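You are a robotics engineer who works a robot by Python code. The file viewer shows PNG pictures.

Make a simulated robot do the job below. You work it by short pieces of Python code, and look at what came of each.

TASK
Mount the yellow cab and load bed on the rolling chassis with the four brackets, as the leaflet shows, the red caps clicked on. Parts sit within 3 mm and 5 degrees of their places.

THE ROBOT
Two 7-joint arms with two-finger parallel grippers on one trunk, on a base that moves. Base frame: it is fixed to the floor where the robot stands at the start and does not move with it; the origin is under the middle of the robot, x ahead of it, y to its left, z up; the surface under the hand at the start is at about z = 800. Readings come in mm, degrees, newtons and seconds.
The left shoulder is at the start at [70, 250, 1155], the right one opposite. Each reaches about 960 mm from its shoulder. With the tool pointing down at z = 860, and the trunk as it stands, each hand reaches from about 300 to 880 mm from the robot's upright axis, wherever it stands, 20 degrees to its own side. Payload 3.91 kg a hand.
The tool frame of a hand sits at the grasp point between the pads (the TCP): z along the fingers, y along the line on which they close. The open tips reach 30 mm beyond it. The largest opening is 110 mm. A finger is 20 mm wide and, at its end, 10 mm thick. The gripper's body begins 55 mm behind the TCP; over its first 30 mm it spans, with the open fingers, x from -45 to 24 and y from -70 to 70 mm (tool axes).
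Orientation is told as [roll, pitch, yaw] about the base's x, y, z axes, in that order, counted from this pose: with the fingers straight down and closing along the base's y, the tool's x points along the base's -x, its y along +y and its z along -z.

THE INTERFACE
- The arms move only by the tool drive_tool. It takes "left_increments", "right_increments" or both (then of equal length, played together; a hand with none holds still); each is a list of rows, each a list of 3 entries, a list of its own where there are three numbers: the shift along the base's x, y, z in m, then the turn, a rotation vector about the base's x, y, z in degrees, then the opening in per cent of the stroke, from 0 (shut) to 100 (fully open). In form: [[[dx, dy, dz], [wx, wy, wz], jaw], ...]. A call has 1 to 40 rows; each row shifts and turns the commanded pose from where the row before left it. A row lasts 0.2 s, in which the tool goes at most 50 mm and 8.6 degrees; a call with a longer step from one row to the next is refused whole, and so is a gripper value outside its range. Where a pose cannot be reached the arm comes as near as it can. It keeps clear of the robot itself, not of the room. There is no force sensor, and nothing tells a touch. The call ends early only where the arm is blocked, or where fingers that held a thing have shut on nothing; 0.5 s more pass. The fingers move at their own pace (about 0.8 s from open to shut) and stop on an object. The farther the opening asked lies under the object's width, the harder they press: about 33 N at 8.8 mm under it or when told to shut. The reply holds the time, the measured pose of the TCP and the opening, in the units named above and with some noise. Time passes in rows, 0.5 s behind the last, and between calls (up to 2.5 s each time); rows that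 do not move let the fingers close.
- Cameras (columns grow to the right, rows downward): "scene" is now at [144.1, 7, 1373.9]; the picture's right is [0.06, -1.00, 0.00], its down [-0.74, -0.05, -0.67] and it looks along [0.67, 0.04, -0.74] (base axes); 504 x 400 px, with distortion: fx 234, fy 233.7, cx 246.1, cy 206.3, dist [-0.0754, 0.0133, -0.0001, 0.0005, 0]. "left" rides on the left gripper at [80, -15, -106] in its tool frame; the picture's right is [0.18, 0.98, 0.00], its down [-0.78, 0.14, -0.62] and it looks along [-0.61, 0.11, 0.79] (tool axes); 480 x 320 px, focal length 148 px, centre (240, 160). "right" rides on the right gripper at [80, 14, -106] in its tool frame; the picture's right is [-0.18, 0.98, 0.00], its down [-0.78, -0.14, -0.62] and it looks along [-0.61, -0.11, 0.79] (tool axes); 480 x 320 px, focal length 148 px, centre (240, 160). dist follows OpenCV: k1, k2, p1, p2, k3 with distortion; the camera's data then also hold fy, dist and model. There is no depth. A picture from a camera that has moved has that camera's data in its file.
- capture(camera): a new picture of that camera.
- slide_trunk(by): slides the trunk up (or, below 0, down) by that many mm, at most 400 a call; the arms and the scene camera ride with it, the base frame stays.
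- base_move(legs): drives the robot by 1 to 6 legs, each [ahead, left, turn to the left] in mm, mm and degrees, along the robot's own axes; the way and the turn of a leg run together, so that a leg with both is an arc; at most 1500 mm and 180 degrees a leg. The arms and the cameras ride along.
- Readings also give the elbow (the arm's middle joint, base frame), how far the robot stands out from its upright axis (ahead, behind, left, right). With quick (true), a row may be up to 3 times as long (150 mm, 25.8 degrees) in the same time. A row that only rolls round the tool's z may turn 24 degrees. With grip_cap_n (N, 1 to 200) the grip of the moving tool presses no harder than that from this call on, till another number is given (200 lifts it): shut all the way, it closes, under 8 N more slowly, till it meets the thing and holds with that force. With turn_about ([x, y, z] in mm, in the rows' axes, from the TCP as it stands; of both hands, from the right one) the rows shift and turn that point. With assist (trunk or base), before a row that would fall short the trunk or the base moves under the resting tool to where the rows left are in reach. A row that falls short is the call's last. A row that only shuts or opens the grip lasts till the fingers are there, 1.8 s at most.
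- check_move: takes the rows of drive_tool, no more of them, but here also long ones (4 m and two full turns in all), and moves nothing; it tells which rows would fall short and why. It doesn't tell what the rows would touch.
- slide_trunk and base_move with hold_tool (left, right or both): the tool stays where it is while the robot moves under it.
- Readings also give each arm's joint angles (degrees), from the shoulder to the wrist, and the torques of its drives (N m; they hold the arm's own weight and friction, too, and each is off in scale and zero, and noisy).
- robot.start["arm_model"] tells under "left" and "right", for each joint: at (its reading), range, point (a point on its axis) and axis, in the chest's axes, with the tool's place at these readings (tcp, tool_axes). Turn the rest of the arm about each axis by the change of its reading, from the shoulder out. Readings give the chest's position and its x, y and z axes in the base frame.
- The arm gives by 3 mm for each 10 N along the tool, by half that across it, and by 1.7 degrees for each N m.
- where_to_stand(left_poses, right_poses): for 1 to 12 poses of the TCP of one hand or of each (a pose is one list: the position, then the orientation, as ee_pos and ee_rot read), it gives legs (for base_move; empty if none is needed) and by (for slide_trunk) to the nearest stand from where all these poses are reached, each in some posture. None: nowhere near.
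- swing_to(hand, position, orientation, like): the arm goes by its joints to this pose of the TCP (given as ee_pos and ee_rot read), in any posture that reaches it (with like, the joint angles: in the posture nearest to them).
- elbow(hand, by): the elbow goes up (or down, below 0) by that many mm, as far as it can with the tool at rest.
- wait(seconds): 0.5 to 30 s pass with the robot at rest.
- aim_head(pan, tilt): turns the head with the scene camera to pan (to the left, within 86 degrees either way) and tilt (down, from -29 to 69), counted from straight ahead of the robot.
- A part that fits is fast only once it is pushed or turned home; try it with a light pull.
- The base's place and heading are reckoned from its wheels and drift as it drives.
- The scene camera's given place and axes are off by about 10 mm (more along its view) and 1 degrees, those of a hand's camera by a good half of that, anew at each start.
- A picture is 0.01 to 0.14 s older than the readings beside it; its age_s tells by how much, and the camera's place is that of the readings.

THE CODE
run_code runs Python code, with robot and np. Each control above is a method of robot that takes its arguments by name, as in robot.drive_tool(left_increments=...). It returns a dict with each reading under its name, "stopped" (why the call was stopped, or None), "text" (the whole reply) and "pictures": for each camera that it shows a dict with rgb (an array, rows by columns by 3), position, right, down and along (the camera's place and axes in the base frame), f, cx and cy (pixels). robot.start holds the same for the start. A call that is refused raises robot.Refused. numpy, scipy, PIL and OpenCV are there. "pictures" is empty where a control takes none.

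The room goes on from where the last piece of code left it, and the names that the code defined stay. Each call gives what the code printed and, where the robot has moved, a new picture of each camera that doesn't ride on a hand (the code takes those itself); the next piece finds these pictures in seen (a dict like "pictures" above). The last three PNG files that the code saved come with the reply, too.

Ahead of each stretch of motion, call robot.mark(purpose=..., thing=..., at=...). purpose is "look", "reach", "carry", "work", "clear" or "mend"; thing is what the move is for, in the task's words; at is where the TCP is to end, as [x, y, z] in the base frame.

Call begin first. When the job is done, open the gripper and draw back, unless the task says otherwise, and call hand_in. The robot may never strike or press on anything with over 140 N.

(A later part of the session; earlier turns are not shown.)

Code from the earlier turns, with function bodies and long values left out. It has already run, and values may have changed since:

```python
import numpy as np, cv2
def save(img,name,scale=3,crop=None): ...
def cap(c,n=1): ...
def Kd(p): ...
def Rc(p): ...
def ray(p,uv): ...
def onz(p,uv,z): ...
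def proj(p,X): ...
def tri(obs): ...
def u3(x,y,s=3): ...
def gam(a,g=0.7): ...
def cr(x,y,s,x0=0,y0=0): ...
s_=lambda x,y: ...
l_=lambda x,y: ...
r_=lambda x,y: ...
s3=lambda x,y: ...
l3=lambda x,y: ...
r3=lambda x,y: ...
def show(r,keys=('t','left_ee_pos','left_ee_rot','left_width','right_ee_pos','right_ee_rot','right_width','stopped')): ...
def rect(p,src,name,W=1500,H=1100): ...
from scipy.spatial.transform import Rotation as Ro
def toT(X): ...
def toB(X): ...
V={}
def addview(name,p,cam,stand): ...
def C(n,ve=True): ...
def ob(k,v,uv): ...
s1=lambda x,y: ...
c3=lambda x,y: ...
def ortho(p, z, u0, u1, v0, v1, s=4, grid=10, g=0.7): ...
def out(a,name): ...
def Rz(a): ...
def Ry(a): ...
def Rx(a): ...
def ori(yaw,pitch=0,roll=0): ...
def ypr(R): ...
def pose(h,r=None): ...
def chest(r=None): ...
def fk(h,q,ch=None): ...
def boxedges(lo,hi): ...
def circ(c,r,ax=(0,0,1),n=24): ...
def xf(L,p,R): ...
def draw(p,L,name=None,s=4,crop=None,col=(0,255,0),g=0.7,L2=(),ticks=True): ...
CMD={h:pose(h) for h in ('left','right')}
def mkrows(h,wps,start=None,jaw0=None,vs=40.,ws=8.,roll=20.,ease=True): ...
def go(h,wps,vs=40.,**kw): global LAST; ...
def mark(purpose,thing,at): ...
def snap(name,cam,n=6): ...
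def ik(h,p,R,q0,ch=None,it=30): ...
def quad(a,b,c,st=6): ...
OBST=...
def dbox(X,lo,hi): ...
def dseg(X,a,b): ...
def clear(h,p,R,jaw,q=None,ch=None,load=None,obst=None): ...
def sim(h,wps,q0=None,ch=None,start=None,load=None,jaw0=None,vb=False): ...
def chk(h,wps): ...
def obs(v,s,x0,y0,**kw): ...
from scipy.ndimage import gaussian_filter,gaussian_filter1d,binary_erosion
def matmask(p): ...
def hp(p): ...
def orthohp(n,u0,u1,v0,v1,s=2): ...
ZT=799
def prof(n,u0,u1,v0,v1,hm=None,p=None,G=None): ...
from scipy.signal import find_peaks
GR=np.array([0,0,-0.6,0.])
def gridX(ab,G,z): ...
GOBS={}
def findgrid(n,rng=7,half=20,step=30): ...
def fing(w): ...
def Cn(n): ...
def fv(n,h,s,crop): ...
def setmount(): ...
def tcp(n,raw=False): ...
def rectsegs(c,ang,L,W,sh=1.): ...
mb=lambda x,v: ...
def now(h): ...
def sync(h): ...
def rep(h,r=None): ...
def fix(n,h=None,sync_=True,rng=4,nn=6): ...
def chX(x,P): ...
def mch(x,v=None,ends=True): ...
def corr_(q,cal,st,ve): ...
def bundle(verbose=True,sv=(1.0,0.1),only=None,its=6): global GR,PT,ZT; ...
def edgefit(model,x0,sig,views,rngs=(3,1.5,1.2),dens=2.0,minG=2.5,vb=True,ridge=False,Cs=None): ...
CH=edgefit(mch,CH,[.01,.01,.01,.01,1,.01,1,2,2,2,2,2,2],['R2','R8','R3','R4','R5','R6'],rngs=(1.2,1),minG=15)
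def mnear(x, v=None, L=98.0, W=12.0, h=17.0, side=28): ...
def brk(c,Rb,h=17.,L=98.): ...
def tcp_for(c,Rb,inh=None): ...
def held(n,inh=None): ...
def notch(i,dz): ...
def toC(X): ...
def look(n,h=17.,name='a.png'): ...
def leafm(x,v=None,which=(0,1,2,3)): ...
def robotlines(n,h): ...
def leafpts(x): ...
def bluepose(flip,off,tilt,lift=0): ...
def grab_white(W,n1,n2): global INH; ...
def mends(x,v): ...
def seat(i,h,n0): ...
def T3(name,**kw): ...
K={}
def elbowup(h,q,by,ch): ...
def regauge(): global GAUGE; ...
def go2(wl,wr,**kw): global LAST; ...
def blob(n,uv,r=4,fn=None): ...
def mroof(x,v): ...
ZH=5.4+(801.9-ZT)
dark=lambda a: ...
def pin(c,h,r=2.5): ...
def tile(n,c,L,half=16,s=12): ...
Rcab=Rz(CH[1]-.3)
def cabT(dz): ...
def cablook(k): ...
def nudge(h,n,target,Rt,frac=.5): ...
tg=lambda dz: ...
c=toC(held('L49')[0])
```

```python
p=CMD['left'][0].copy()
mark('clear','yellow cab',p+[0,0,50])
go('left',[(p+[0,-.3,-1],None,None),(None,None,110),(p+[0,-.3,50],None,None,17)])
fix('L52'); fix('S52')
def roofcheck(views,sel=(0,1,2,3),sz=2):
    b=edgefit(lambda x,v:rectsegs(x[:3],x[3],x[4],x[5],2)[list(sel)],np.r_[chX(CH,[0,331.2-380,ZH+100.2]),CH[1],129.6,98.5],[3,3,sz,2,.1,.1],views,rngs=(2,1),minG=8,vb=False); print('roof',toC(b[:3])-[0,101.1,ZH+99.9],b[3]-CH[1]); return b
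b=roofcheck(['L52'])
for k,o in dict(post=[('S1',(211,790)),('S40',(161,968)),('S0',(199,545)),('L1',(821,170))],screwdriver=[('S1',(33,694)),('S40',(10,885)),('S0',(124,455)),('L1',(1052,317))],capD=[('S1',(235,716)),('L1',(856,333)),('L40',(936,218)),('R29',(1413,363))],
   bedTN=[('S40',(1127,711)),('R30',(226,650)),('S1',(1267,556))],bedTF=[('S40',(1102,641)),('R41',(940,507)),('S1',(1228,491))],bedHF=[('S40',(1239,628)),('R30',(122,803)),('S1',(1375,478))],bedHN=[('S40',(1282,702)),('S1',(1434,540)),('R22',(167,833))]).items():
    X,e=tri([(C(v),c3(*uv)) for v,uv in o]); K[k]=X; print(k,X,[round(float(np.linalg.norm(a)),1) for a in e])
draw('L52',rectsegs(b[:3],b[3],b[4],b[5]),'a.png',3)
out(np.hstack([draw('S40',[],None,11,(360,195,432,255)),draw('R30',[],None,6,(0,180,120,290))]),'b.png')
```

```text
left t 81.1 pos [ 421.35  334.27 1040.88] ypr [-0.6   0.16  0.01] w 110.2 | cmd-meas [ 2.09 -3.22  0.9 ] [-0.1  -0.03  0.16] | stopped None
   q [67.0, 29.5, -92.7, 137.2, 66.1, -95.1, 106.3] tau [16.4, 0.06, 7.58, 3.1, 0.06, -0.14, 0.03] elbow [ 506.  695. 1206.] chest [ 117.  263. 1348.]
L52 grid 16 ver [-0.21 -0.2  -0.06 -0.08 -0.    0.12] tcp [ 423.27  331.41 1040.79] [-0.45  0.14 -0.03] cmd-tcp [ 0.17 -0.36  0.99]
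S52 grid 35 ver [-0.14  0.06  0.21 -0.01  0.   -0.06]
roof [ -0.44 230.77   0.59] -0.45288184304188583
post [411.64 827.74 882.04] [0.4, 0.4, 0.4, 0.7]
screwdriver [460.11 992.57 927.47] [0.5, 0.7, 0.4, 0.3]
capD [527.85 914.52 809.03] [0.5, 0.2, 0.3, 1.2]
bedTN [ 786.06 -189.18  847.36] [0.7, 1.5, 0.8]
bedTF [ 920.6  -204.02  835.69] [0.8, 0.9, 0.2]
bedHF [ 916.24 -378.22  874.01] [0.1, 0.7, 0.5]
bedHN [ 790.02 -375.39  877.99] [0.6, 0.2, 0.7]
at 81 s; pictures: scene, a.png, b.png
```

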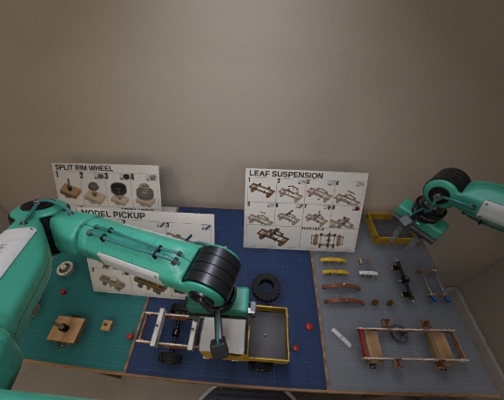

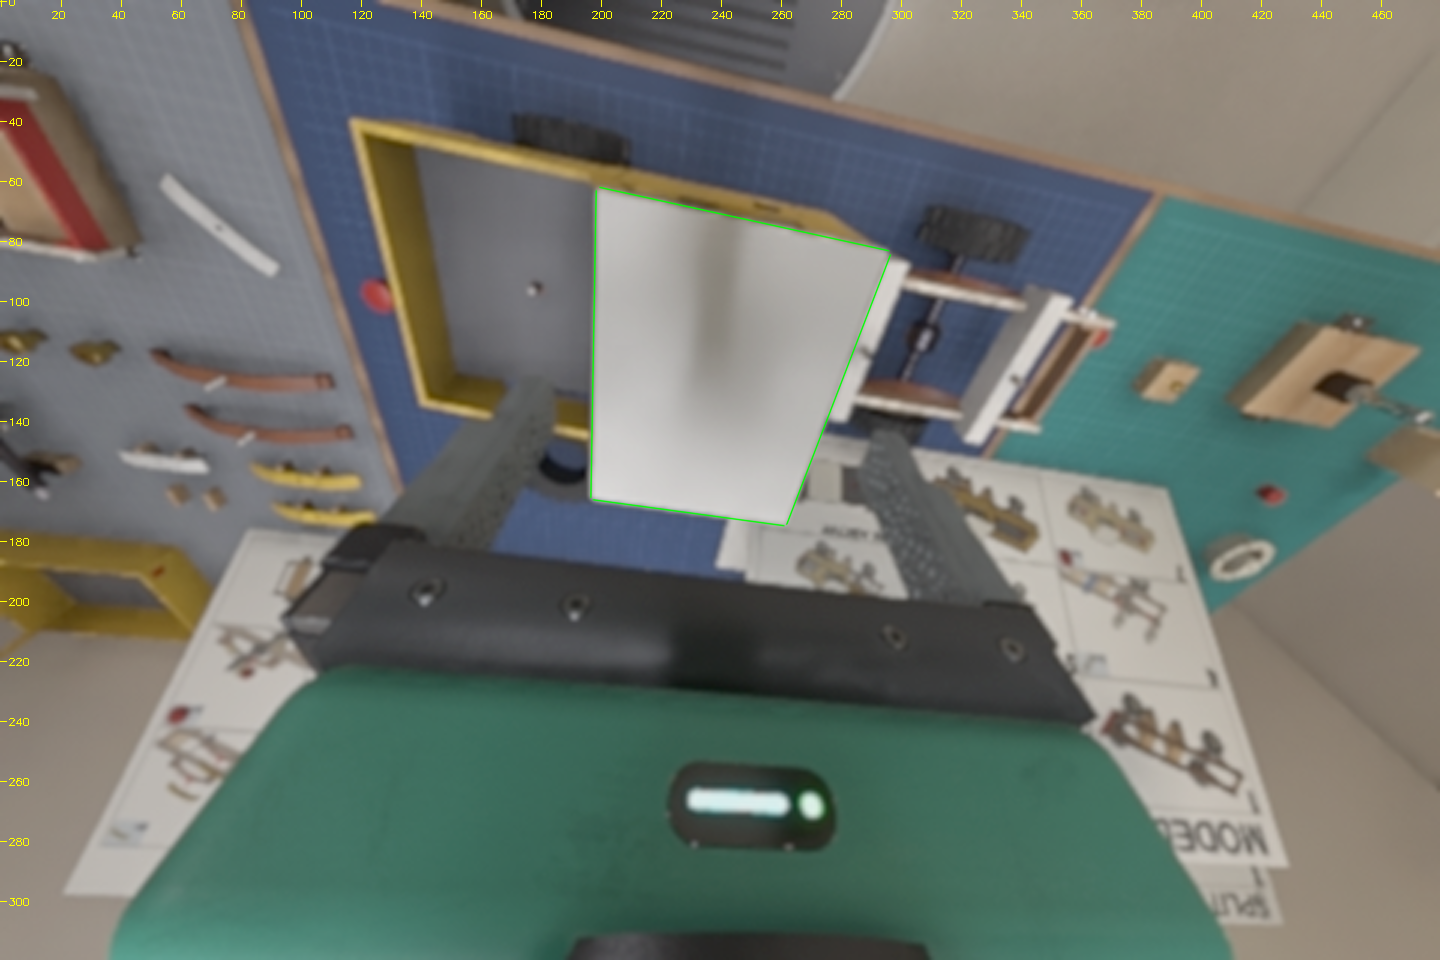

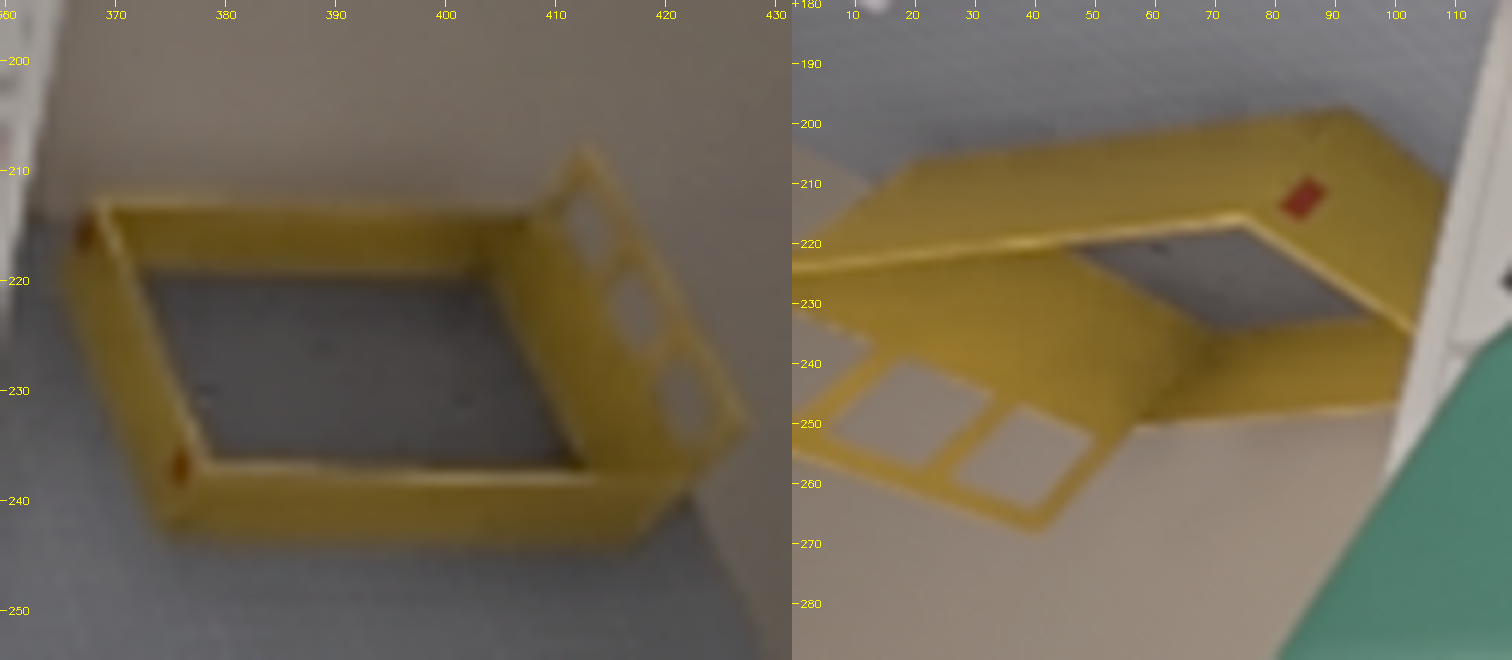

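```python
def boxpts(lo,hi,st=8):
    lo=np.array(lo,float);hi=np.array(hi,float); P_=[]
    for k in range(3):
        i,j=[a for a in range(3) if a!=k]
        for val in (lo[k],hi[k]):
            a=lo.copy();a[k]=val;b=a.copy();b[i]=hi[i];c=a.copy();c[j]=hi[j]; P_.append(quad(a,b,c,st))
    return np.vstack(P_)
OBST['cab']=np.vstack([boxpts([361,176,878],[490,280,928]),boxpts([361,280,878],[492,381,981])])
OBST['green']=np.vstack([boxpts([400,815,800],[425,842,890]),boxpts([445,975,800],[500,1010,935]),boxpts([590,900,800],[660,970,830])])
wl=[([510,480,1045],None,36),([525,760,1030],ori(10),None),([525,905,985],ori(20),None)]
wr=[([740,-230,980],ori(-80),None),([786,-280,925],ori(-90),None,30)]
sim('left',wl+[([528,913,831],None,None)]); sim('right',wr+[([791,-287,850],None,None)]); chk('left',wl+[([528,913,831],None,None)]); chk('right',wr+[([791,-287,850],None,None)])
mark('reach','load bed',[791,-287,850])
go2(wl,wr)
fix('L53');fix('R53');fix('S53')
draw('L53',[],'a.png',3);draw('R53',[],'b.png',3);draw('S53',[],'c.png',3);
```

```text
q [  55.   77. -101.   78.   92.  -45.   21.] elbow [ 268.  898. 1284.] 40 {'leaf1': (50, 'body', 39), 'leaf2': (331, 'body', 8), 'leaf3': (179, 'body', 39), 'wall': (358, 'body', 39), 'cab': (30, 'fing', 0), 'green': (0, 'body', 39)}
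q [ 65.  42. -96.  37. -83.  62. -95.] elbow [ 468. -237. 1214.] 15 {'leaf1': (446, 'cam', 0), 'leaf2': (66, 'cam', 14), 'leaf3': (723, 'cam', 0), 'wall': (83, 'body', 14), 'cab': (340, 'cam', 0), 'green': (879, 'up', 0)}
21 every row is in reach
9 every row is in reach
left t 85.6 pos [524.22 906.81 987.18] ypr [19.71 -0.03  0.12] w 36.1 | cmd-meas [ 0.78 -1.81 -2.18] [-0.13 -0.01  0.29] | stopped None
   q [62.2, 91.0, -88.5, 95.6, 87.6, -63.7, 24.7] tau [8.09, 10.3, 8.92, -0.08, -0.12, -0.15, 0.12] elbow [ 188.  912. 1344.] chest [ 115.  264. 1349.]
right t 85.6 pos [ 783.92 -276.77  926.22] ypr [-89.99  -0.17   0.05] w 31.2 | cmd-meas [ 2.08 -3.23 -1.22] [ 0.17  0.05 -0.01] | stopped None
   q [71.6, 50.5, -95.7, 54.0, -87.9, 66.7, -86.1] tau [22.97, 3.47, 8.9, -0.28, -0.02, -0.09, -0.13] elbow [ 440. -281. 1263.] chest [ 115.  264. 1349.]
L53 grid 0 ver None tcp [526.11 904.2  987.58] [19.73 -0.07  0.15] cmd-tcp [-1.11  0.8  -2.58]
R53 grid 0 ver None tcp [ 786.42 -279.2   925.95] [-89.96  -0.13   0.07] cmd-tcp [-0.42 -0.8  -0.95]
S53 grid 37 ver [-0.25  0.04  0.34 -0.01 -0.   -0.05]
at 86 s; pictures: scene, a.png, b.png, c.png
```

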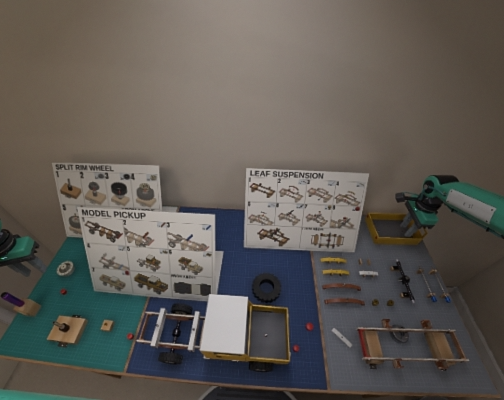

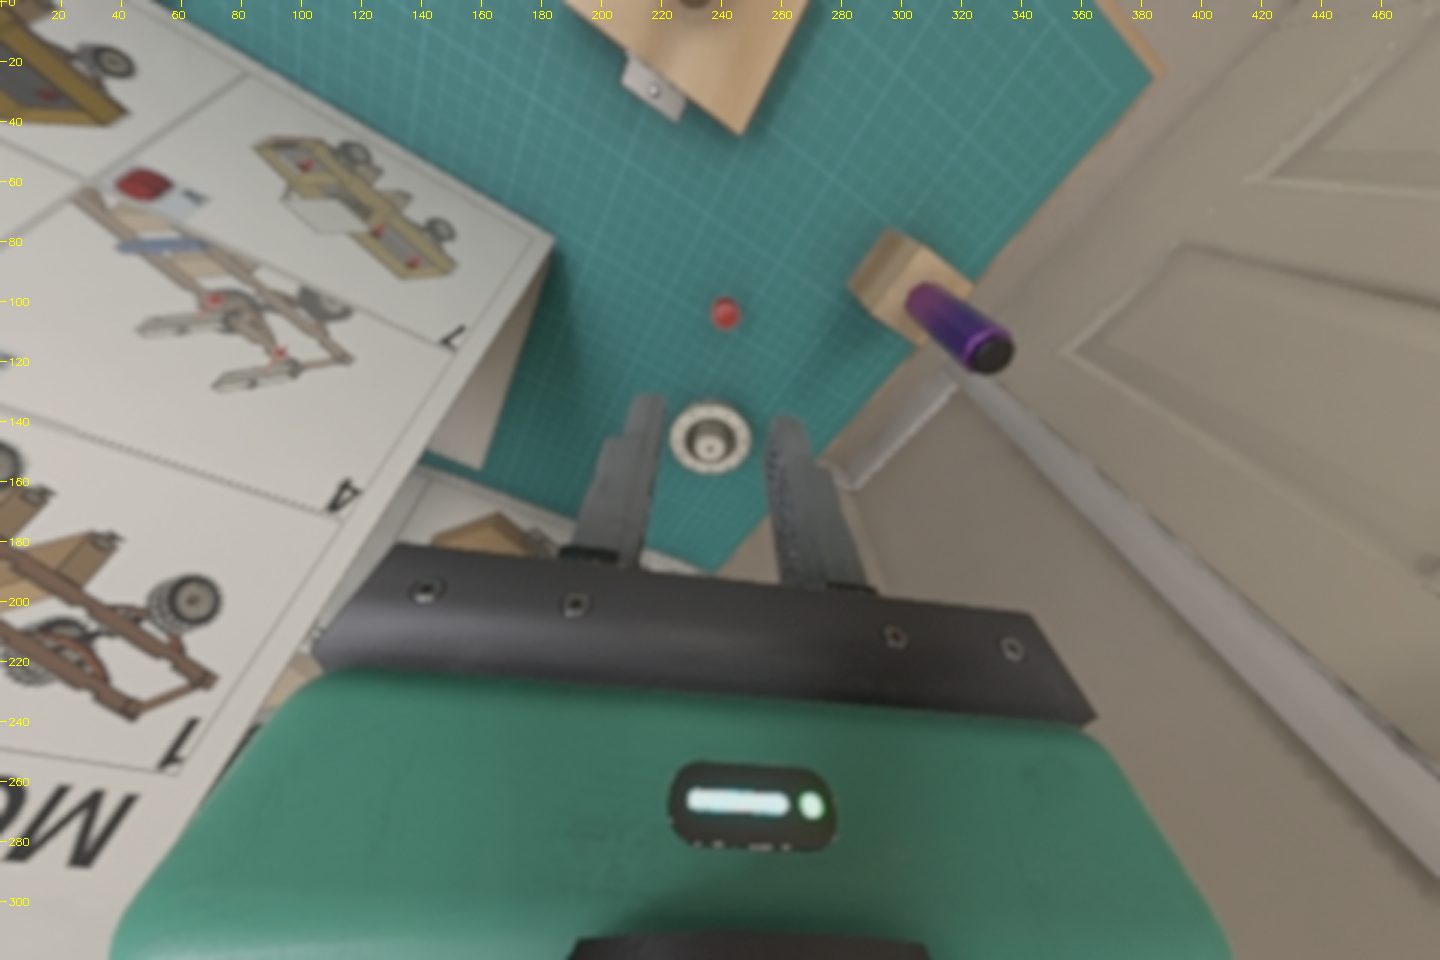

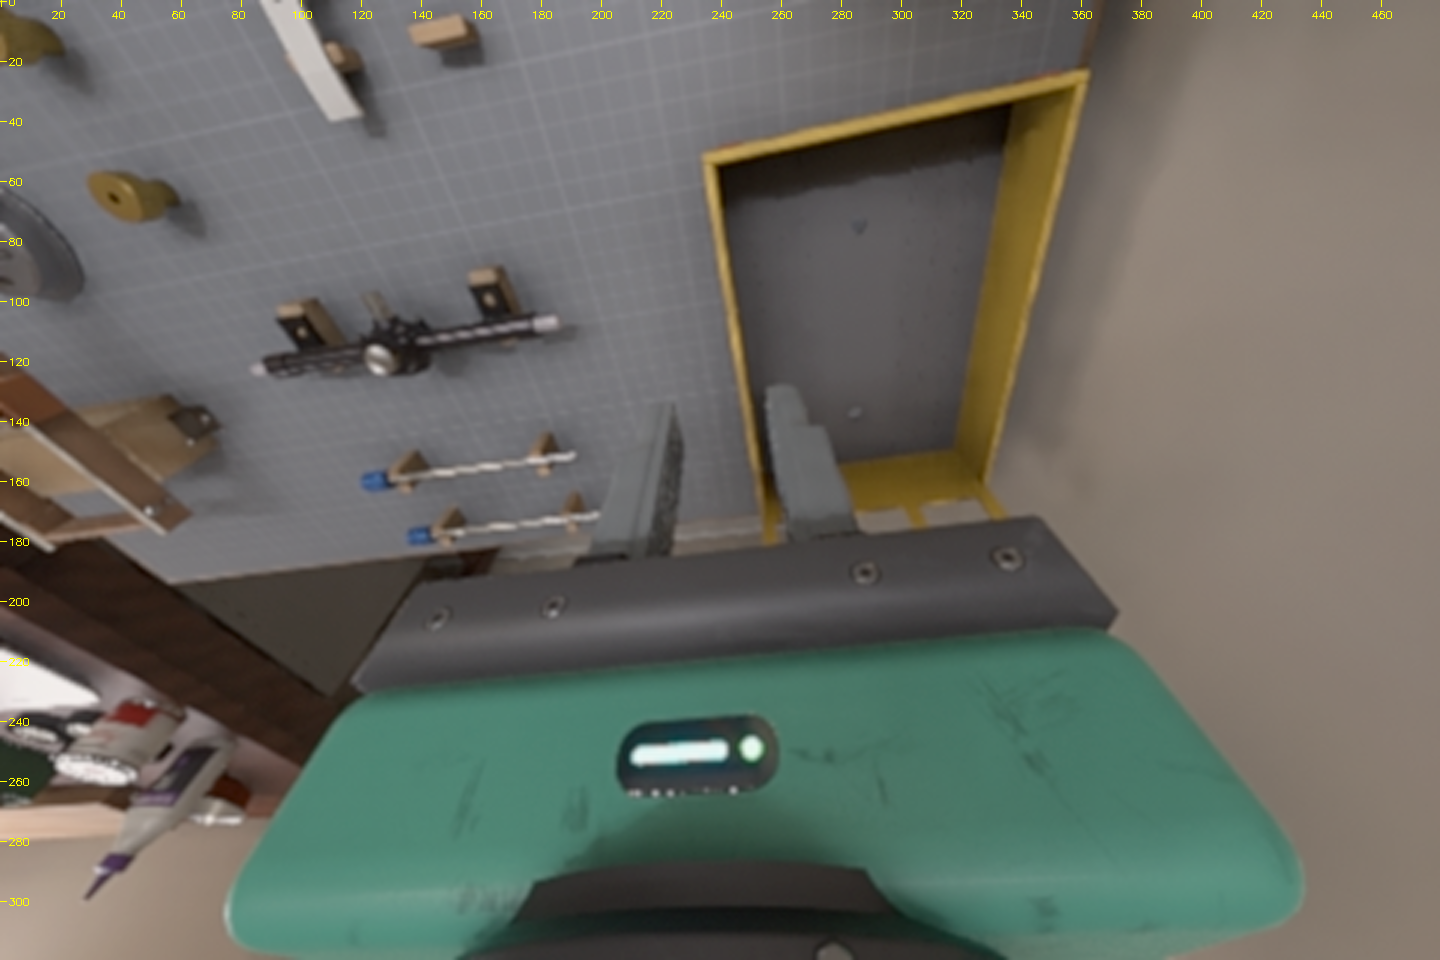

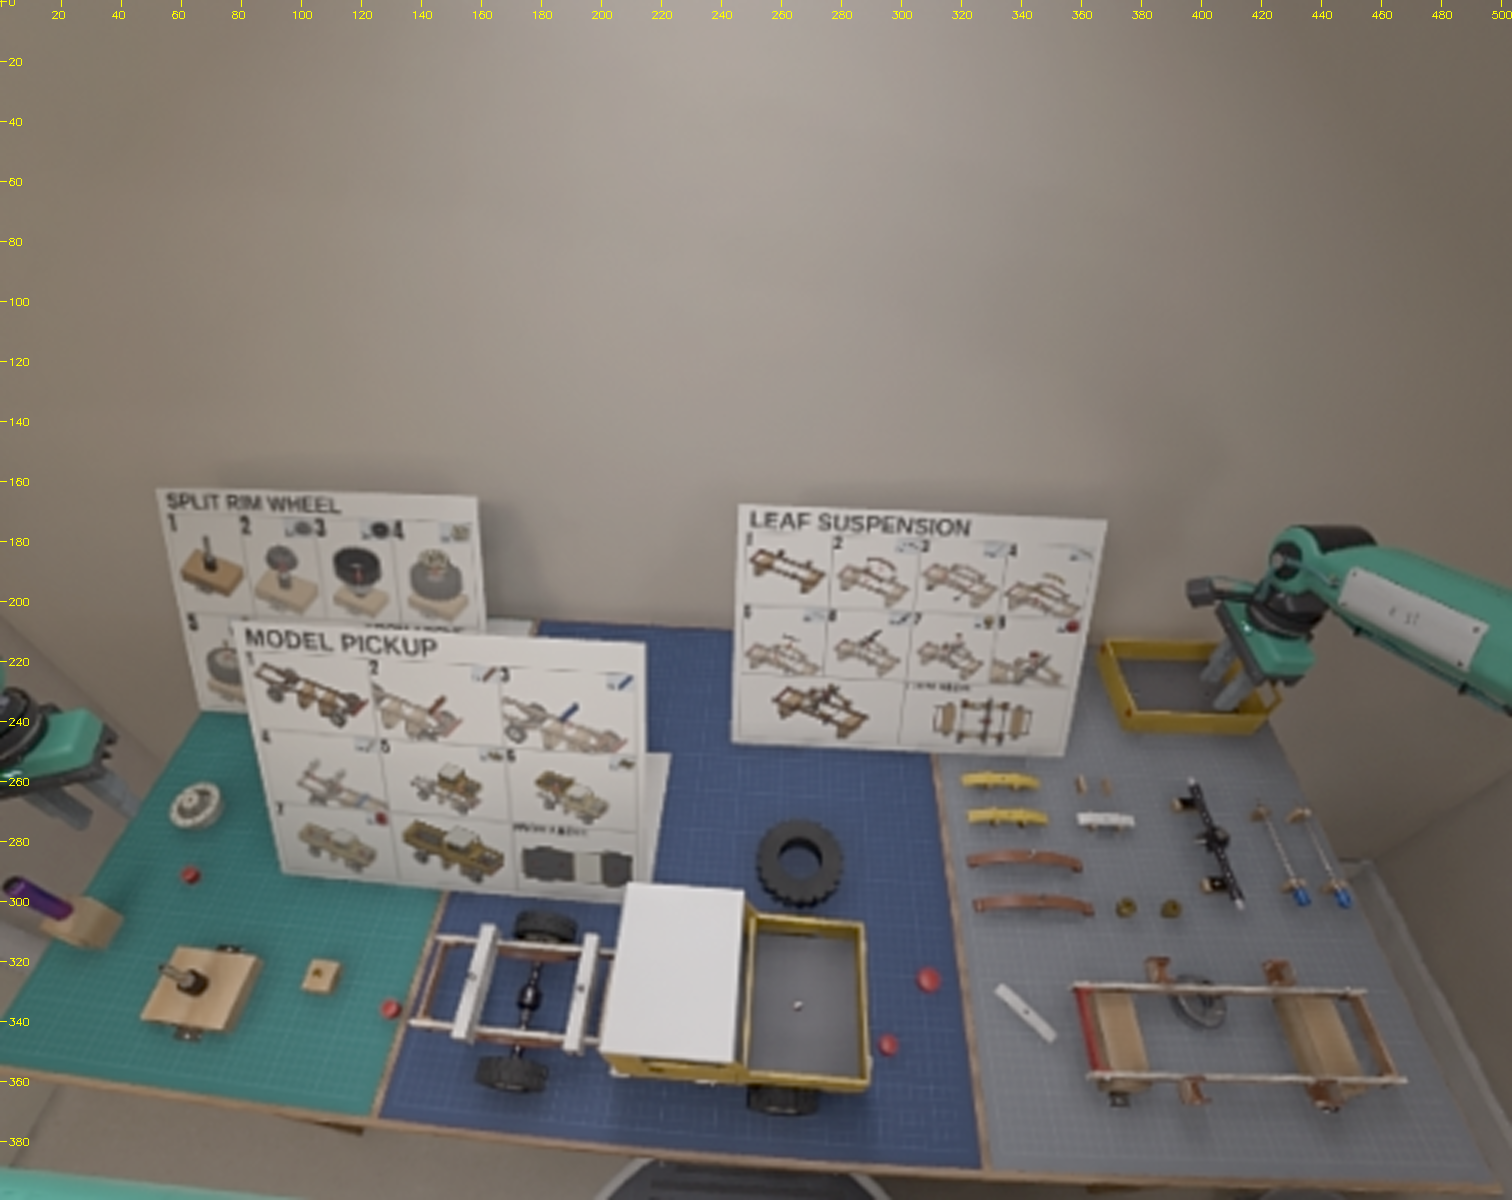

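```python
MAT='blue'
def matmask(p):
    a=cv2.GaussianBlur(p['rgb'],(0,0),.7); hsv=cv2.cvtColor(a,cv2.COLOR_RGB2HSV).astype(int); H,S,Vv=hsv[...,0],hsv[...,1],hsv[...,2]
    if MAT=='blue': m=(H>104)&(H<120)&(S>70)&(S<175)&(Vv>35)&(Vv<175)
    elif MAT=='green': m=(H>80)&(H<100)&(S>80)&(Vv>35)&(Vv<185)
    else:
        g=np.log(a.astype(np.float32).mean(2)+5); gr=np.hypot(cv2.Sobel(g,cv2.CV_32F,1,0),cv2.Sobel(g,cv2.CV_32F,0,1))/8
        m=(S<32)&(a[...,2].astype(int)>=a[...,0])&(Vv>62)&(Vv<165)&(gr<.05)
    return binary_erosion(m,iterations=2)
for MAT,lst in (('grey',[('R30',(560,740,-30,30)),('R30',(640,740,-250,40)),('R22',(340,560,-30,30)),('R22',(440,520,-200,40))]),('green',[('R29',(330,535,640,690)),('R29',(470,520,625,800)),('R25',(330,535,640,690)),('R25',(470,520,625,800))])):
    for k,(n,b_) in enumerate(lst):
        us,vs,H,M=prof(n,*b_,G=GR)
        if k%2==0: pr=H.sum(1)/(M.sum(1)+5); a_=us
        else: pr=H.sum(0)/(M.sum(0)+5); a_=vs
        pk,_=find_peaks(pr,prominence=.008); print(MAT,n,[(float(a_[i]),round(float(pr[i])*100,1)) for i in pk])
MAT='blue'
```

```text
grey R30 [(565.0, 1.5), (572.0, 1.8), (582.0, 3.2), (592.5, 2.3), (599.0, 1.1), (622.0, 0.6), (627.5, -0.1), (631.5, 5.4), (642.0, 2.7), (653.5, 0.2), (660.0, 0.4), (668.0, 0.1), (672.5, -0.1), (682.0, 3.4), (691.5, 2.3), (706.5, -0.3), (710.5, 0.1), (714.0, 0.1), (718.0, 0.4), (732.0, 2.7)]
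grey R30 [(-242.5, 0.2), (-233.5, 0.5), (-223.0, 0.6), (-213.5, 2.6), (-203.0, 1.4), (-194.0, 1.3), (-183.0, 1.7), (-174.0, 1.2), (-163.5, 2.3), (-152.5, 0.3), (-143.5, 1.0), (-133.0, 0.8), (-123.5, 0.7), (-113.5, 1.8), (-103.5, 1.7), (-93.5, 2.2), (-83.5, 2.0), (-73.5, 2.2), (-63.5, 3.8), (-54.0, 1.4), (-44.0, 1.2), (-34.0, 2.1), (-23.5, 1.3), (-14.0, 2.9), (-3.5, 1.8), (6.5, 1.8), (16.5, 1.8), (26.0, 1.4), (36.0, 4.8)]
grey R22 [(362.0, 2.4), (371.5, 2.6), (381.5, 3.5), (387.0, -0.1), (392.5, 2.7), (402.5, 2.7), (412.0, 2.9), (422.0, 2.4), (431.5, 4.9), (442.0, 1.9), (452.5, 2.3), (462.5, 1.3), (472.0, 2.1), (482.0, 3.9), (492.0, 2.1), (501.5, 1.8), (512.0, 2.0), (522.5, 1.0), (532.0, 4.2), (544.5, 0.6), (551.5, 3.1)]
grey R22 [(-193.5, 1.1), (-183.0, 0.7), (-174.5, 0.7), (-163.5, 2.1), (-154.0, 0.0), (-143.5, 0.6), (-133.0, 1.4), (-124.0, 1.7), (-114.0, 2.2), (-103.5, 1.5), (-93.5, 1.1), (-84.0, 1.7), (-73.5, 0.9), (-64.0, 2.6), (-54.0, 1.5), (-44.0, 2.1), (-34.0, 1.8), (-23.5, 1.9), (-14.0, 3.5), (-3.5, 1.7), (6.5, 1.5), (16.5, 2.3), (26.5, 2.2), (36.0, 4.6)]
green R29 [(332.5, 5.7), (338.0, -0.5), (342.5, 3.9), (352.0, 4.2), (357.0, -0.2), (362.0, 4.0), (366.5, -0.4), (371.5, 3.4), (381.5, 5.5), (392.5, 3.5), (402.0, 3.9), (412.0, 3.2), (422.0, 3.1), (431.5, 5.8), (442.0, 2.3), (452.5, 3.1), (462.0, 3.0), (472.0, 2.1), (482.0, 4.7), (492.0, 2.0), (501.5, 2.4), (512.0, 1.8), (522.0, 1.8), (533.5, 4.8)]
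green R29 [(636.0, 3.0), (646.0, 2.5), (656.0, 2.4), (666.0, 2.5), (676.0, 5.9), (685.5, 3.0), (696.0, 2.9), (706.0, 2.8), (716.0, 2.9), (725.5, 5.2), (736.0, 2.7), (745.5, 2.4), (755.5, 2.4), (765.0, 2.5), (775.0, 4.5), (786.5, 2.6), (796.5, 2.4)]
green R25 [(332.5, 5.8), (337.5, -0.5), (342.0, 3.9), (346.5, -0.5), (352.0, 3.9), (362.0, 3.7), (371.5, 3.3), (382.0, 5.6), (392.5, 3.6), (402.5, 3.4), (412.0, 3.4), (422.0, 3.0), (432.0, 5.5), (442.0, 2.3), (452.5, 2.8), (462.5, 3.4), (472.5, 2.8), (482.0, 5.0), (492.0, 2.3), (502.0, 2.2), (512.5, 2.5), (522.5, 2.2), (534.0, 3.2)]
green R25 [(636.0, 2.8), (646.5, 2.9), (656.5, 3.0), (666.0, 2.8), (676.0, 5.7), (686.0, 2.8), (696.0, 2.9), (706.0, 2.7), (716.0, 3.1), (726.0, 5.6), (736.0, 2.7), (746.0, 2.7), (755.5, 2.5), (765.5, 2.5), (775.5, 4.6), (787.0, 2.5), (797.0, 2.4)]
at 86 s; pictures: none, as the robot has not moved
```

```python
def findgrid(n,rng=7,half=20,step=30):
    global MAT
    p=C(n); AB=[];UV=[]; Hh,Ww=p['rgb'].shape[:2]
    for MAT,b0,brange in (('blue',296,np.arange(96,600,step)),('grey',36.2,np.arange(12,-430,-step)),('green',676,np.arange(652,1010,step))):
      hm=None
      for a in np.arange(352,915,step):
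        for b in brange:
            X=gridX([[a,b],[a+1,b],[a,b+1]],GR,ZT); uv=proj(p,X)
            if not(5<uv[0,0]<Ww-5 and 5<uv[0,1]<Hh-5): continue
            Jm=np.linalg.inv((uv[1:]-uv[0]).T); fp=np.linalg.norm(Jm,axis=1)
            if fp.max()>(3.6 if MAT=='blue' else 3.0): continue
            if hm is None: hm=hp(p)
            us,vs,H,M=prof(n,a-half-5,a+half+5,b-half-5,b+half+5,hm,p,GR)
            if M.mean()<.45: continue
            offs=[];cen=[]
            for k,(ax,g0) in enumerate(((us,532),(vs,b0))):
                w=M.sum(1-k); pr=H.sum(1-k)/(w+1); sg=max(.7,.75*fp[k]); ds=np.arange(-rng,rng+.01,.1)
                x=ax[None,:]-g0-ds[:,None]
                t=np.exp(-.5*(((x+5)%10-5)/sg)**2)+1.1*np.exp(-.5*(((x+25)%50-25)/sg)**2)
                t=t-gaussian_filter1d(t,2*2.5*fp[k],axis=1); t-=(t*w).sum(1,keepdims=True)/w.sum(); q=pr-(pr*w).sum()/w.sum()
                c=(t*q*w).sum(1)/np.sqrt((t*t*w).sum(1)*(q*q*w).sum()+1e-12); i=c.argmax()
                if c[i]<.7 or i in(0,len(ds)-1): break
                offs.append(ds[i]); cen.append((ax*w).sum()/w.sum())
            else:
                AB.append(np.array(cen)-offs); UV.append(proj(p,gridX([cen],GR,ZT))[0])
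    MAT='blue'
    GOBS[n]=(np.array(AB).reshape(-1,2),np.array(UV).reshape(-1,2)); return len(AB)
fix('R53');fix('L53');fix('R41',sync_=False);fix('R30',sync_=False);fix('R31',sync_=False)
# bed: x = centre u, tail v, top z, yaw, half width (wall centre), length
def mbed(x,v):
    w,L=x[4],x[5]; S=np.array([[[-w,-3,0],[-w,-130,0]],[[w,-3,0],[w,-L+5,0]],[[-w+3,0,0],[w-3,0,0]]])
    if v in('R30','R31'): S[1,0,1]=-70; S[2,1,0]=0
    if v=='R41': S[0]=[[-w,-80,0],[-w,-130,0]]; S[1,1,1]=-40
    return S@Rz(x[3]).T+x[:3]
a=onz(C('R53'),c3(709,158),841); b=onz(C('R53'),c3(1083,75),841); print(a,b)
BD=edgefit(mbed,np.r_[(a+b)/2,0,62,180],[3,3,4,2,2,.1],['R53','R30','R41','S40'],rngs=(2.5,1.5,1.2),minG=85,ridge=True)
print('floor far',onz(C('R53'),c3(1007,107),ZT+2.8),onz(C('R53'),c3(953,450),ZT+2.8),'holes',onz(C('R53'),c3(859,227),ZT+1.5),onz(C('R53'),c3(854,412),ZT+1.5))
out(np.hstack([draw('R53',mbed(BD,0),None,6,(220,10,375,190)),draw('R30',mbed(BD,'R30'),None,6,(10,140,110,320))]),'a.png')
```

```text
R53 grid 67 ver [-0.21  0.07 -0.02 -0.05 -0.01  0.08] tcp [ 786.34 -279.23  925.98] [-89.89  -0.18   0.08] cmd-tcp [ 0.08  0.03 -0.04]
L53 grid 51 ver [-0.41 -0.28 -0.92 -0.07 -0.07  0.11] tcp [525.75 903.93 986.7 ] [19.84 -0.11  0.06] cmd-tcp [0.36 0.27 0.88]
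R41 grid 54 ver [-0.01  0.07 -0.47  0.01  0.09 -0.1 ] tcp [ 639.55 -139.9  1048.97] [-50.17   0.21  -0.19] cmd-tcp [ 146.79 -139.34 -122.99]
R30 grid 81 ver [-0.58  0.73 -0.08 -0.01  0.01  0.03] tcp [678.51 116.55 881.24] [ 0.22 -0.11  0.1 ] cmd-tcp [ 107.82 -395.79   44.75]
R31 grid 64 ver [ 0.58 -0.32  0.12 -0.06 -0.1  -0.04] tcp [680.02 121.29 840.14] [ 0.54 -0.03  0.07] cmd-tcp [ 106.32 -400.53   85.85]
[ 793.68 -205.25  841.  ] [ 917.37 -203.44  841.  ]
fit [ 855.01 -204.34  840.85    0.68   62.58  180.  ] +- [0.07 0.03 0.11 0.05 0.06 0.1 ] n 165 med px 0.09
floor far [ 914.17 -209.48  802.11] [ 918.67 -378.8   802.11] holes [ 856.84 -243.27  800.81] [ 856.6  -341.73  800.81]
at 86 s; pictures: a.png
```

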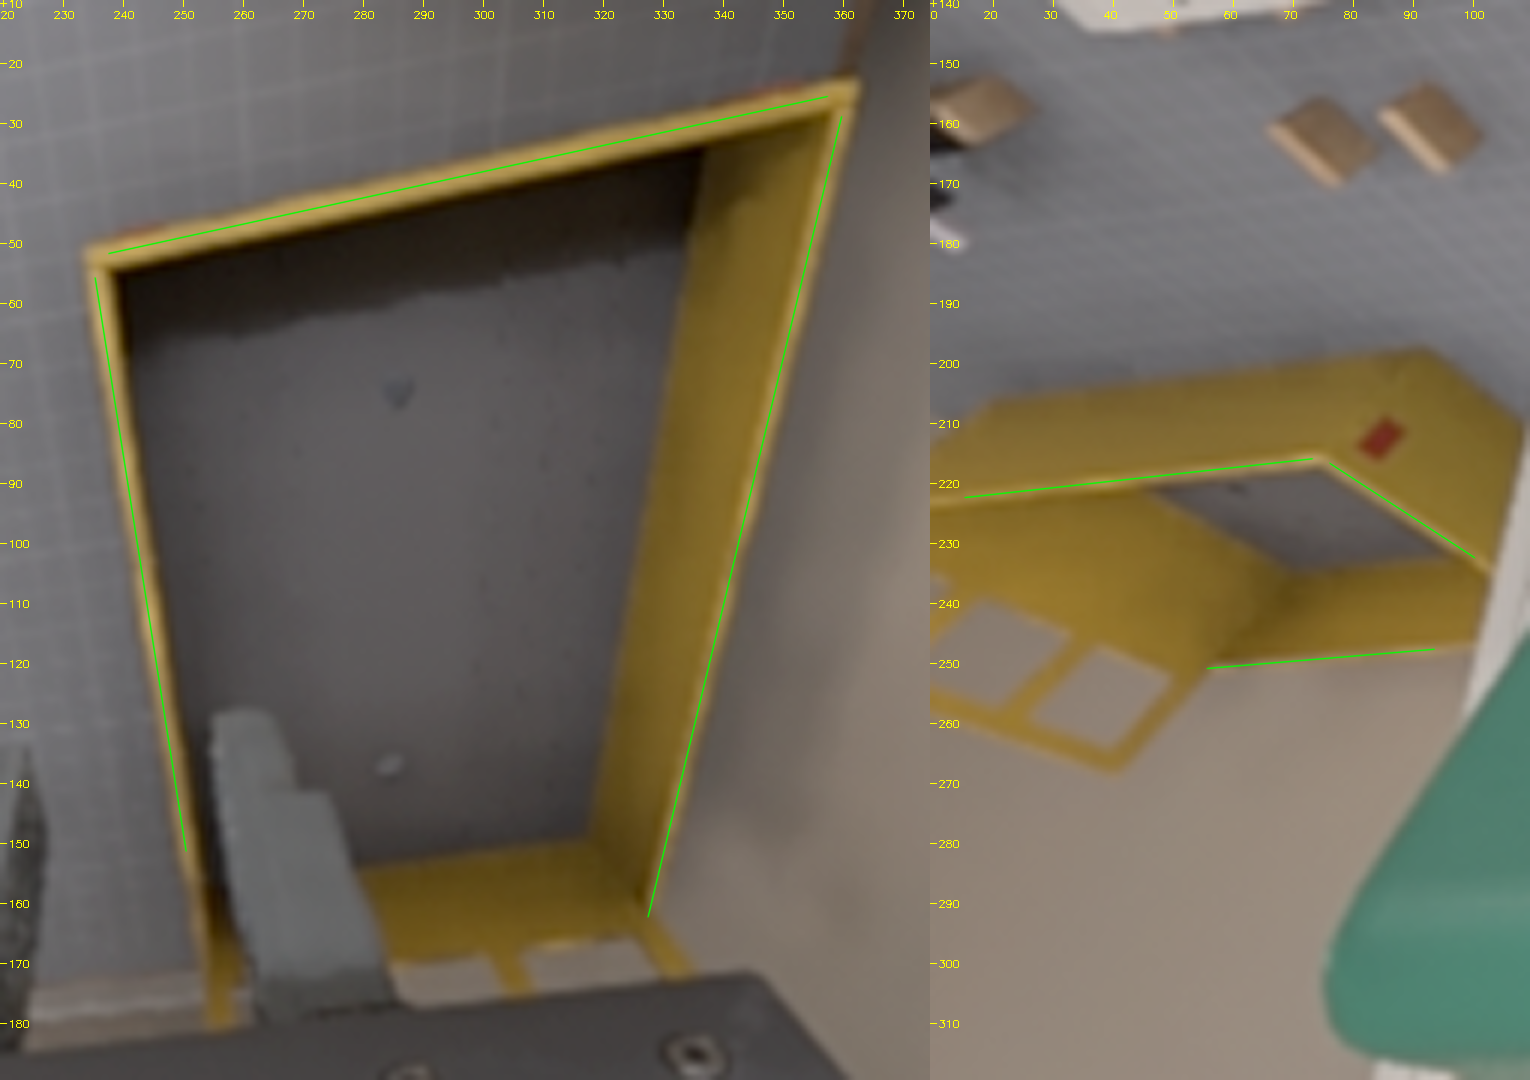

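```python
CMD['right']=tcp('R53')
Rg=ori(-90+BD[3]); pg=BD[:3]+Rz(BD[3])@[-62.5,-92,2]-0.8*Rg[:,1]; print(pg)
wp=[(pg+[0,0,42],Rg,None,25),(pg,None,None,14)]
chk('right',wp)
mark('reach','load bed',pg)
go('right',wp); fix('R54')
def mbed2(x,v):
    w,L=x[4],x[5]; S=np.array([[[-w,-3,0],[-w,-70,0]],[[w,-3,0],[w,-100,0]],[[-w+3,0,0],[w-3,0,0]]])
    return S@Rz(x[3]).T+x[:3]
b=edgefit(mbed2,BD,[3,3,1,2,.05,.1],['R54'],rngs=(2.5,1.5,1.2),minG=70,ridge=True)
draw('R54',mbed2(BD,0),'a.png',3)
px=np.round(proj(C('R54'),BD[:3]+np.array([[-62.5,-50,0],[0,0,0]])@Rz(BD[3]).T)).astype(int); col=V['R54']['rgb'][px[:,1],px[:,0]].astype(int); print(col)
if np.linalg.norm(b[:2]-BD[:2])<2 and (col[:,0]-col[:,2]).min()>30:
    go('right',[(None,None,0)]); fix('R55'); draw('R55',mbed2(BD,0),'b.png',3)
```

```text
[ 792.8  -297.09  842.85]
5 every row is in reach
right t 87.0 pos [ 791.25 -293.06  840.58] ypr [-89.33  -0.01   0.1 ] w 31.2 | cmd-meas [ 1.55 -4.03  2.27] [0.01 0.1  0.01] | stopped None
   q [63.4, 40.4, -93.1, 33.1, -83.7, 61.6, -98.7] tau [24.42, 5.96, 5.72, -0.22, -0.21, -0.24, -0.13] elbow [ 470. -229. 1208.] chest [ 116.  264. 1349.]
R54 grid 39 ver [ 0.2  -0.48  0.52 -0.11  0.08 -0.05] tcp [ 793.76 -296.12  841.  ] [-89.35  -0.08   0.03] cmd-tcp [-0.96 -0.97  1.86]
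fit [ 854.96 -203.83  841.01    0.72   62.59  180.  ] +- [0.06 0.04 0.1  0.05 0.05 0.1 ] n 184 med px 0.11
[[167 129  52]
 [ 54  79  67]]
at 87 s; pictures: scene, a.png
```

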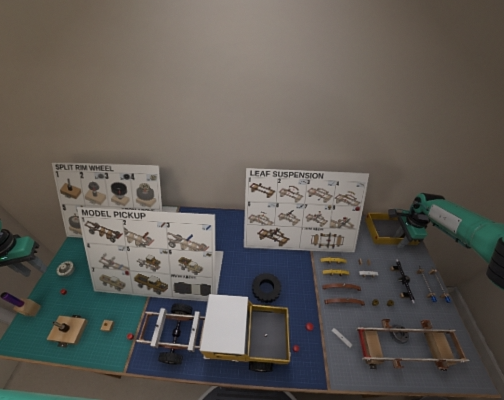

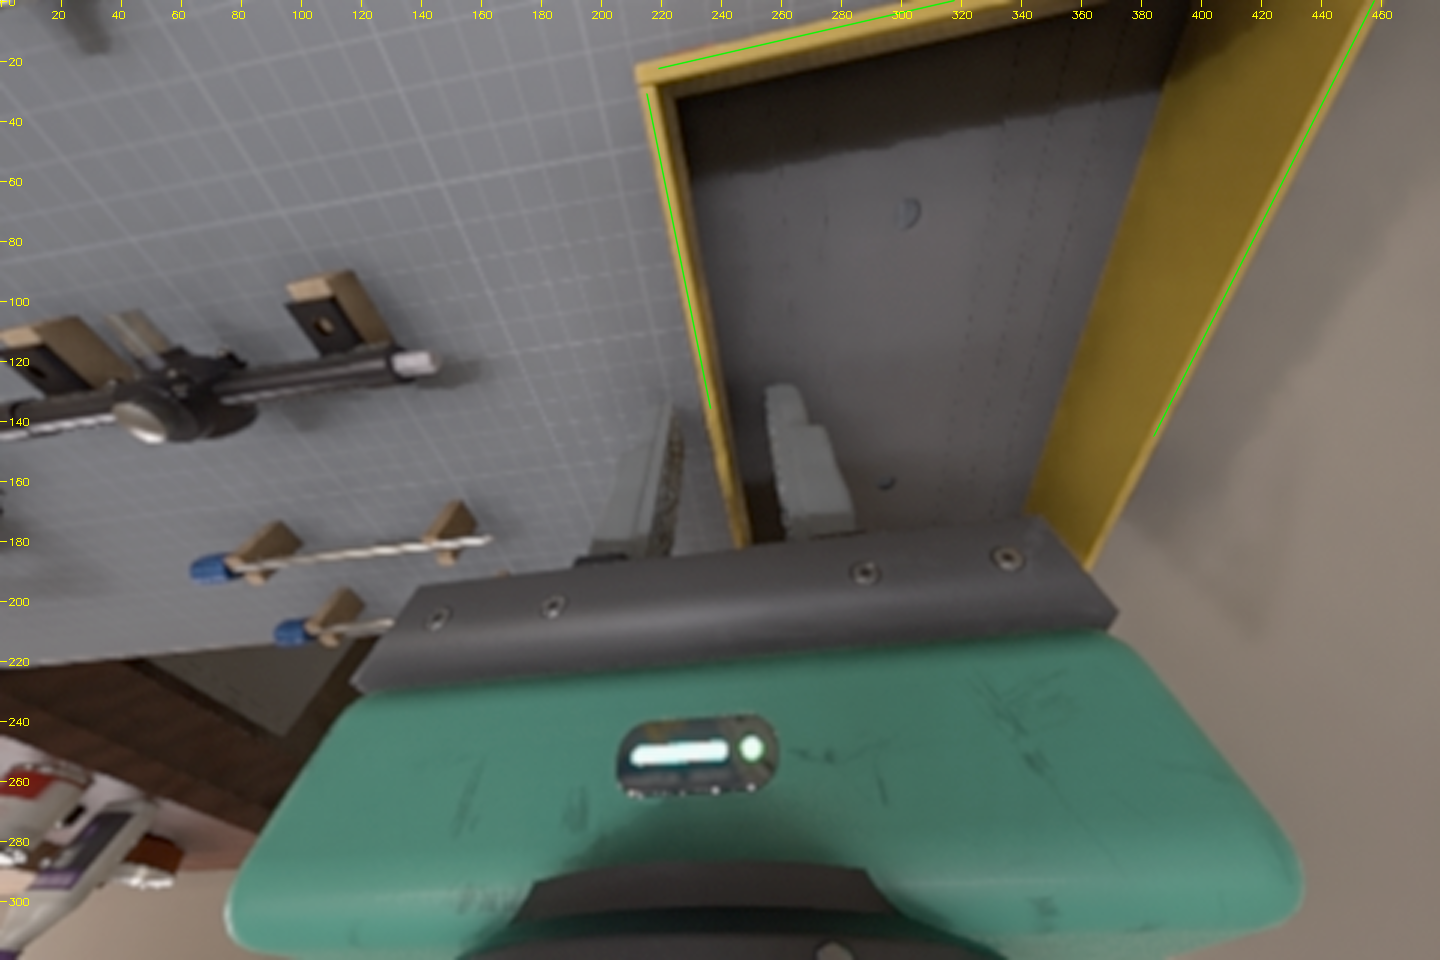

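```python
go('right',[(None,None,0)]); fix('R55')
BD2=edgefit(mbed2,b,[3,3,.3,2,.01,.1],['R55'],rngs=(2.5,1.5,1.2),minG=70,ridge=True)
p,R=tcp('R55')
mark('carry','load bed',[366,474,929])
go('right',[(p+[0,0,10],None,None,5),(p+[-6,0,50],None,None,20)]); fix('R56')
def bed6(x,c,Rb):
    return c+x[:3],Ro.from_rotvec(np.radians(x[3:6])).as_matrix()@Rb
def bedfit(n,inh,vb=True):
    c,Rb=held(n,inh); w=BD2[4]
    S=np.array([[[-w,-3,0],[-w,-70,0]],[[w,-3,0],[w,-150,0]],[[-w+3,0,0],[w-3,0,0]]])+[0,88.5,38.9]
    def m(x,v): c2,R2=bed6(x,c,Rb); return S@R2.T+c2
    x=edgefit(m,np.zeros(6),[2,2,2,2,2,1],[n],rngs=(3,1.5,1.2),minG=70,ridge=True,dens=1,vb=vb)
    return x
Rb=Rz(BD2[3]); c=BD2[:3]-Rb@[0,88.5,38.9]
INH=((c-p)@R,R.T@Rb); print(INH[0])
x55=bedfit('R55',INH); x56=bedfit('R56',INH)
draw('R55',mbed2(BD2,0),'a.png',3);draw('R56',[],'b.png',3);
```

```text
right t 87.6 pos [ 791.93 -294.94  840.9 ] ypr [-89.32  -0.08   0.04] w 2.5 | cmd-meas [ 1.82 -1.18  0.09] [ 0.    0.   -0.04] | stopped None
   q [63.4, 40.2, -93.0, 32.6, -83.6, 61.8, -99.0] tau [24.11, 5.31, 5.55, -0.15, -0.11, -0.02, -0.08] elbow [ 469. -228. 1206.] chest [ 115.  264. 1349.]
R55 grid 43 ver [-0.41  0.35  0.5  -0.13  0.06 -0.04] tcp [ 793.89 -297.2   841.31] [-89.33  -0.17   0.  ] cmd-tcp [-0.14  1.08 -0.32]
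fit [ 855.32 -203.68  840.88    0.83   62.58  180.  ] +- [0.05 0.05 0.05 0.05 0.01 0.1 ] n 176 med px 0.10
right t 89.0 pos [ 782.81 -295.76  892.24] ypr [-89.42  -0.21  -0.19] w 2.5 | cmd-meas [ 5.08 -1.45 -0.93] [ 0.04 -0.2   0.09] | stopped None
   q [68.0, 47.8, -94.3, 46.6, -86.6, 64.8, -91.8] tau [24.59, 4.43, 8.63, -0.59, -0.02, -0.18, -0.17] elbow [ 445. -269. 1242.] chest [ 115.  264. 1349.]
R56 grid 60 ver [-0.25  1.38  0.94  0.02  0.01  0.07] tcp [ 785.15 -296.77  892.87] [-89.33  -0.15  -0.19] cmd-tcp [ 2.75 -0.43 -1.56]
[ 4.43 62.76 39.32]
fit [ 0.15 -0.14 -0.33 -0.27 -0.62 -0.13] +- [0.3  0.12 0.6  0.06 0.74 0.06] n 390 med px 0.10
fit [ 0.44 -0.04 -1.07 -0.36 -1.9  -0.3 ] +- [0.28 0.12 0.54 0.06 0.72 0.06] n 402 med px 0.10
at 89 s; pictures: scene, a.png, b.png
```

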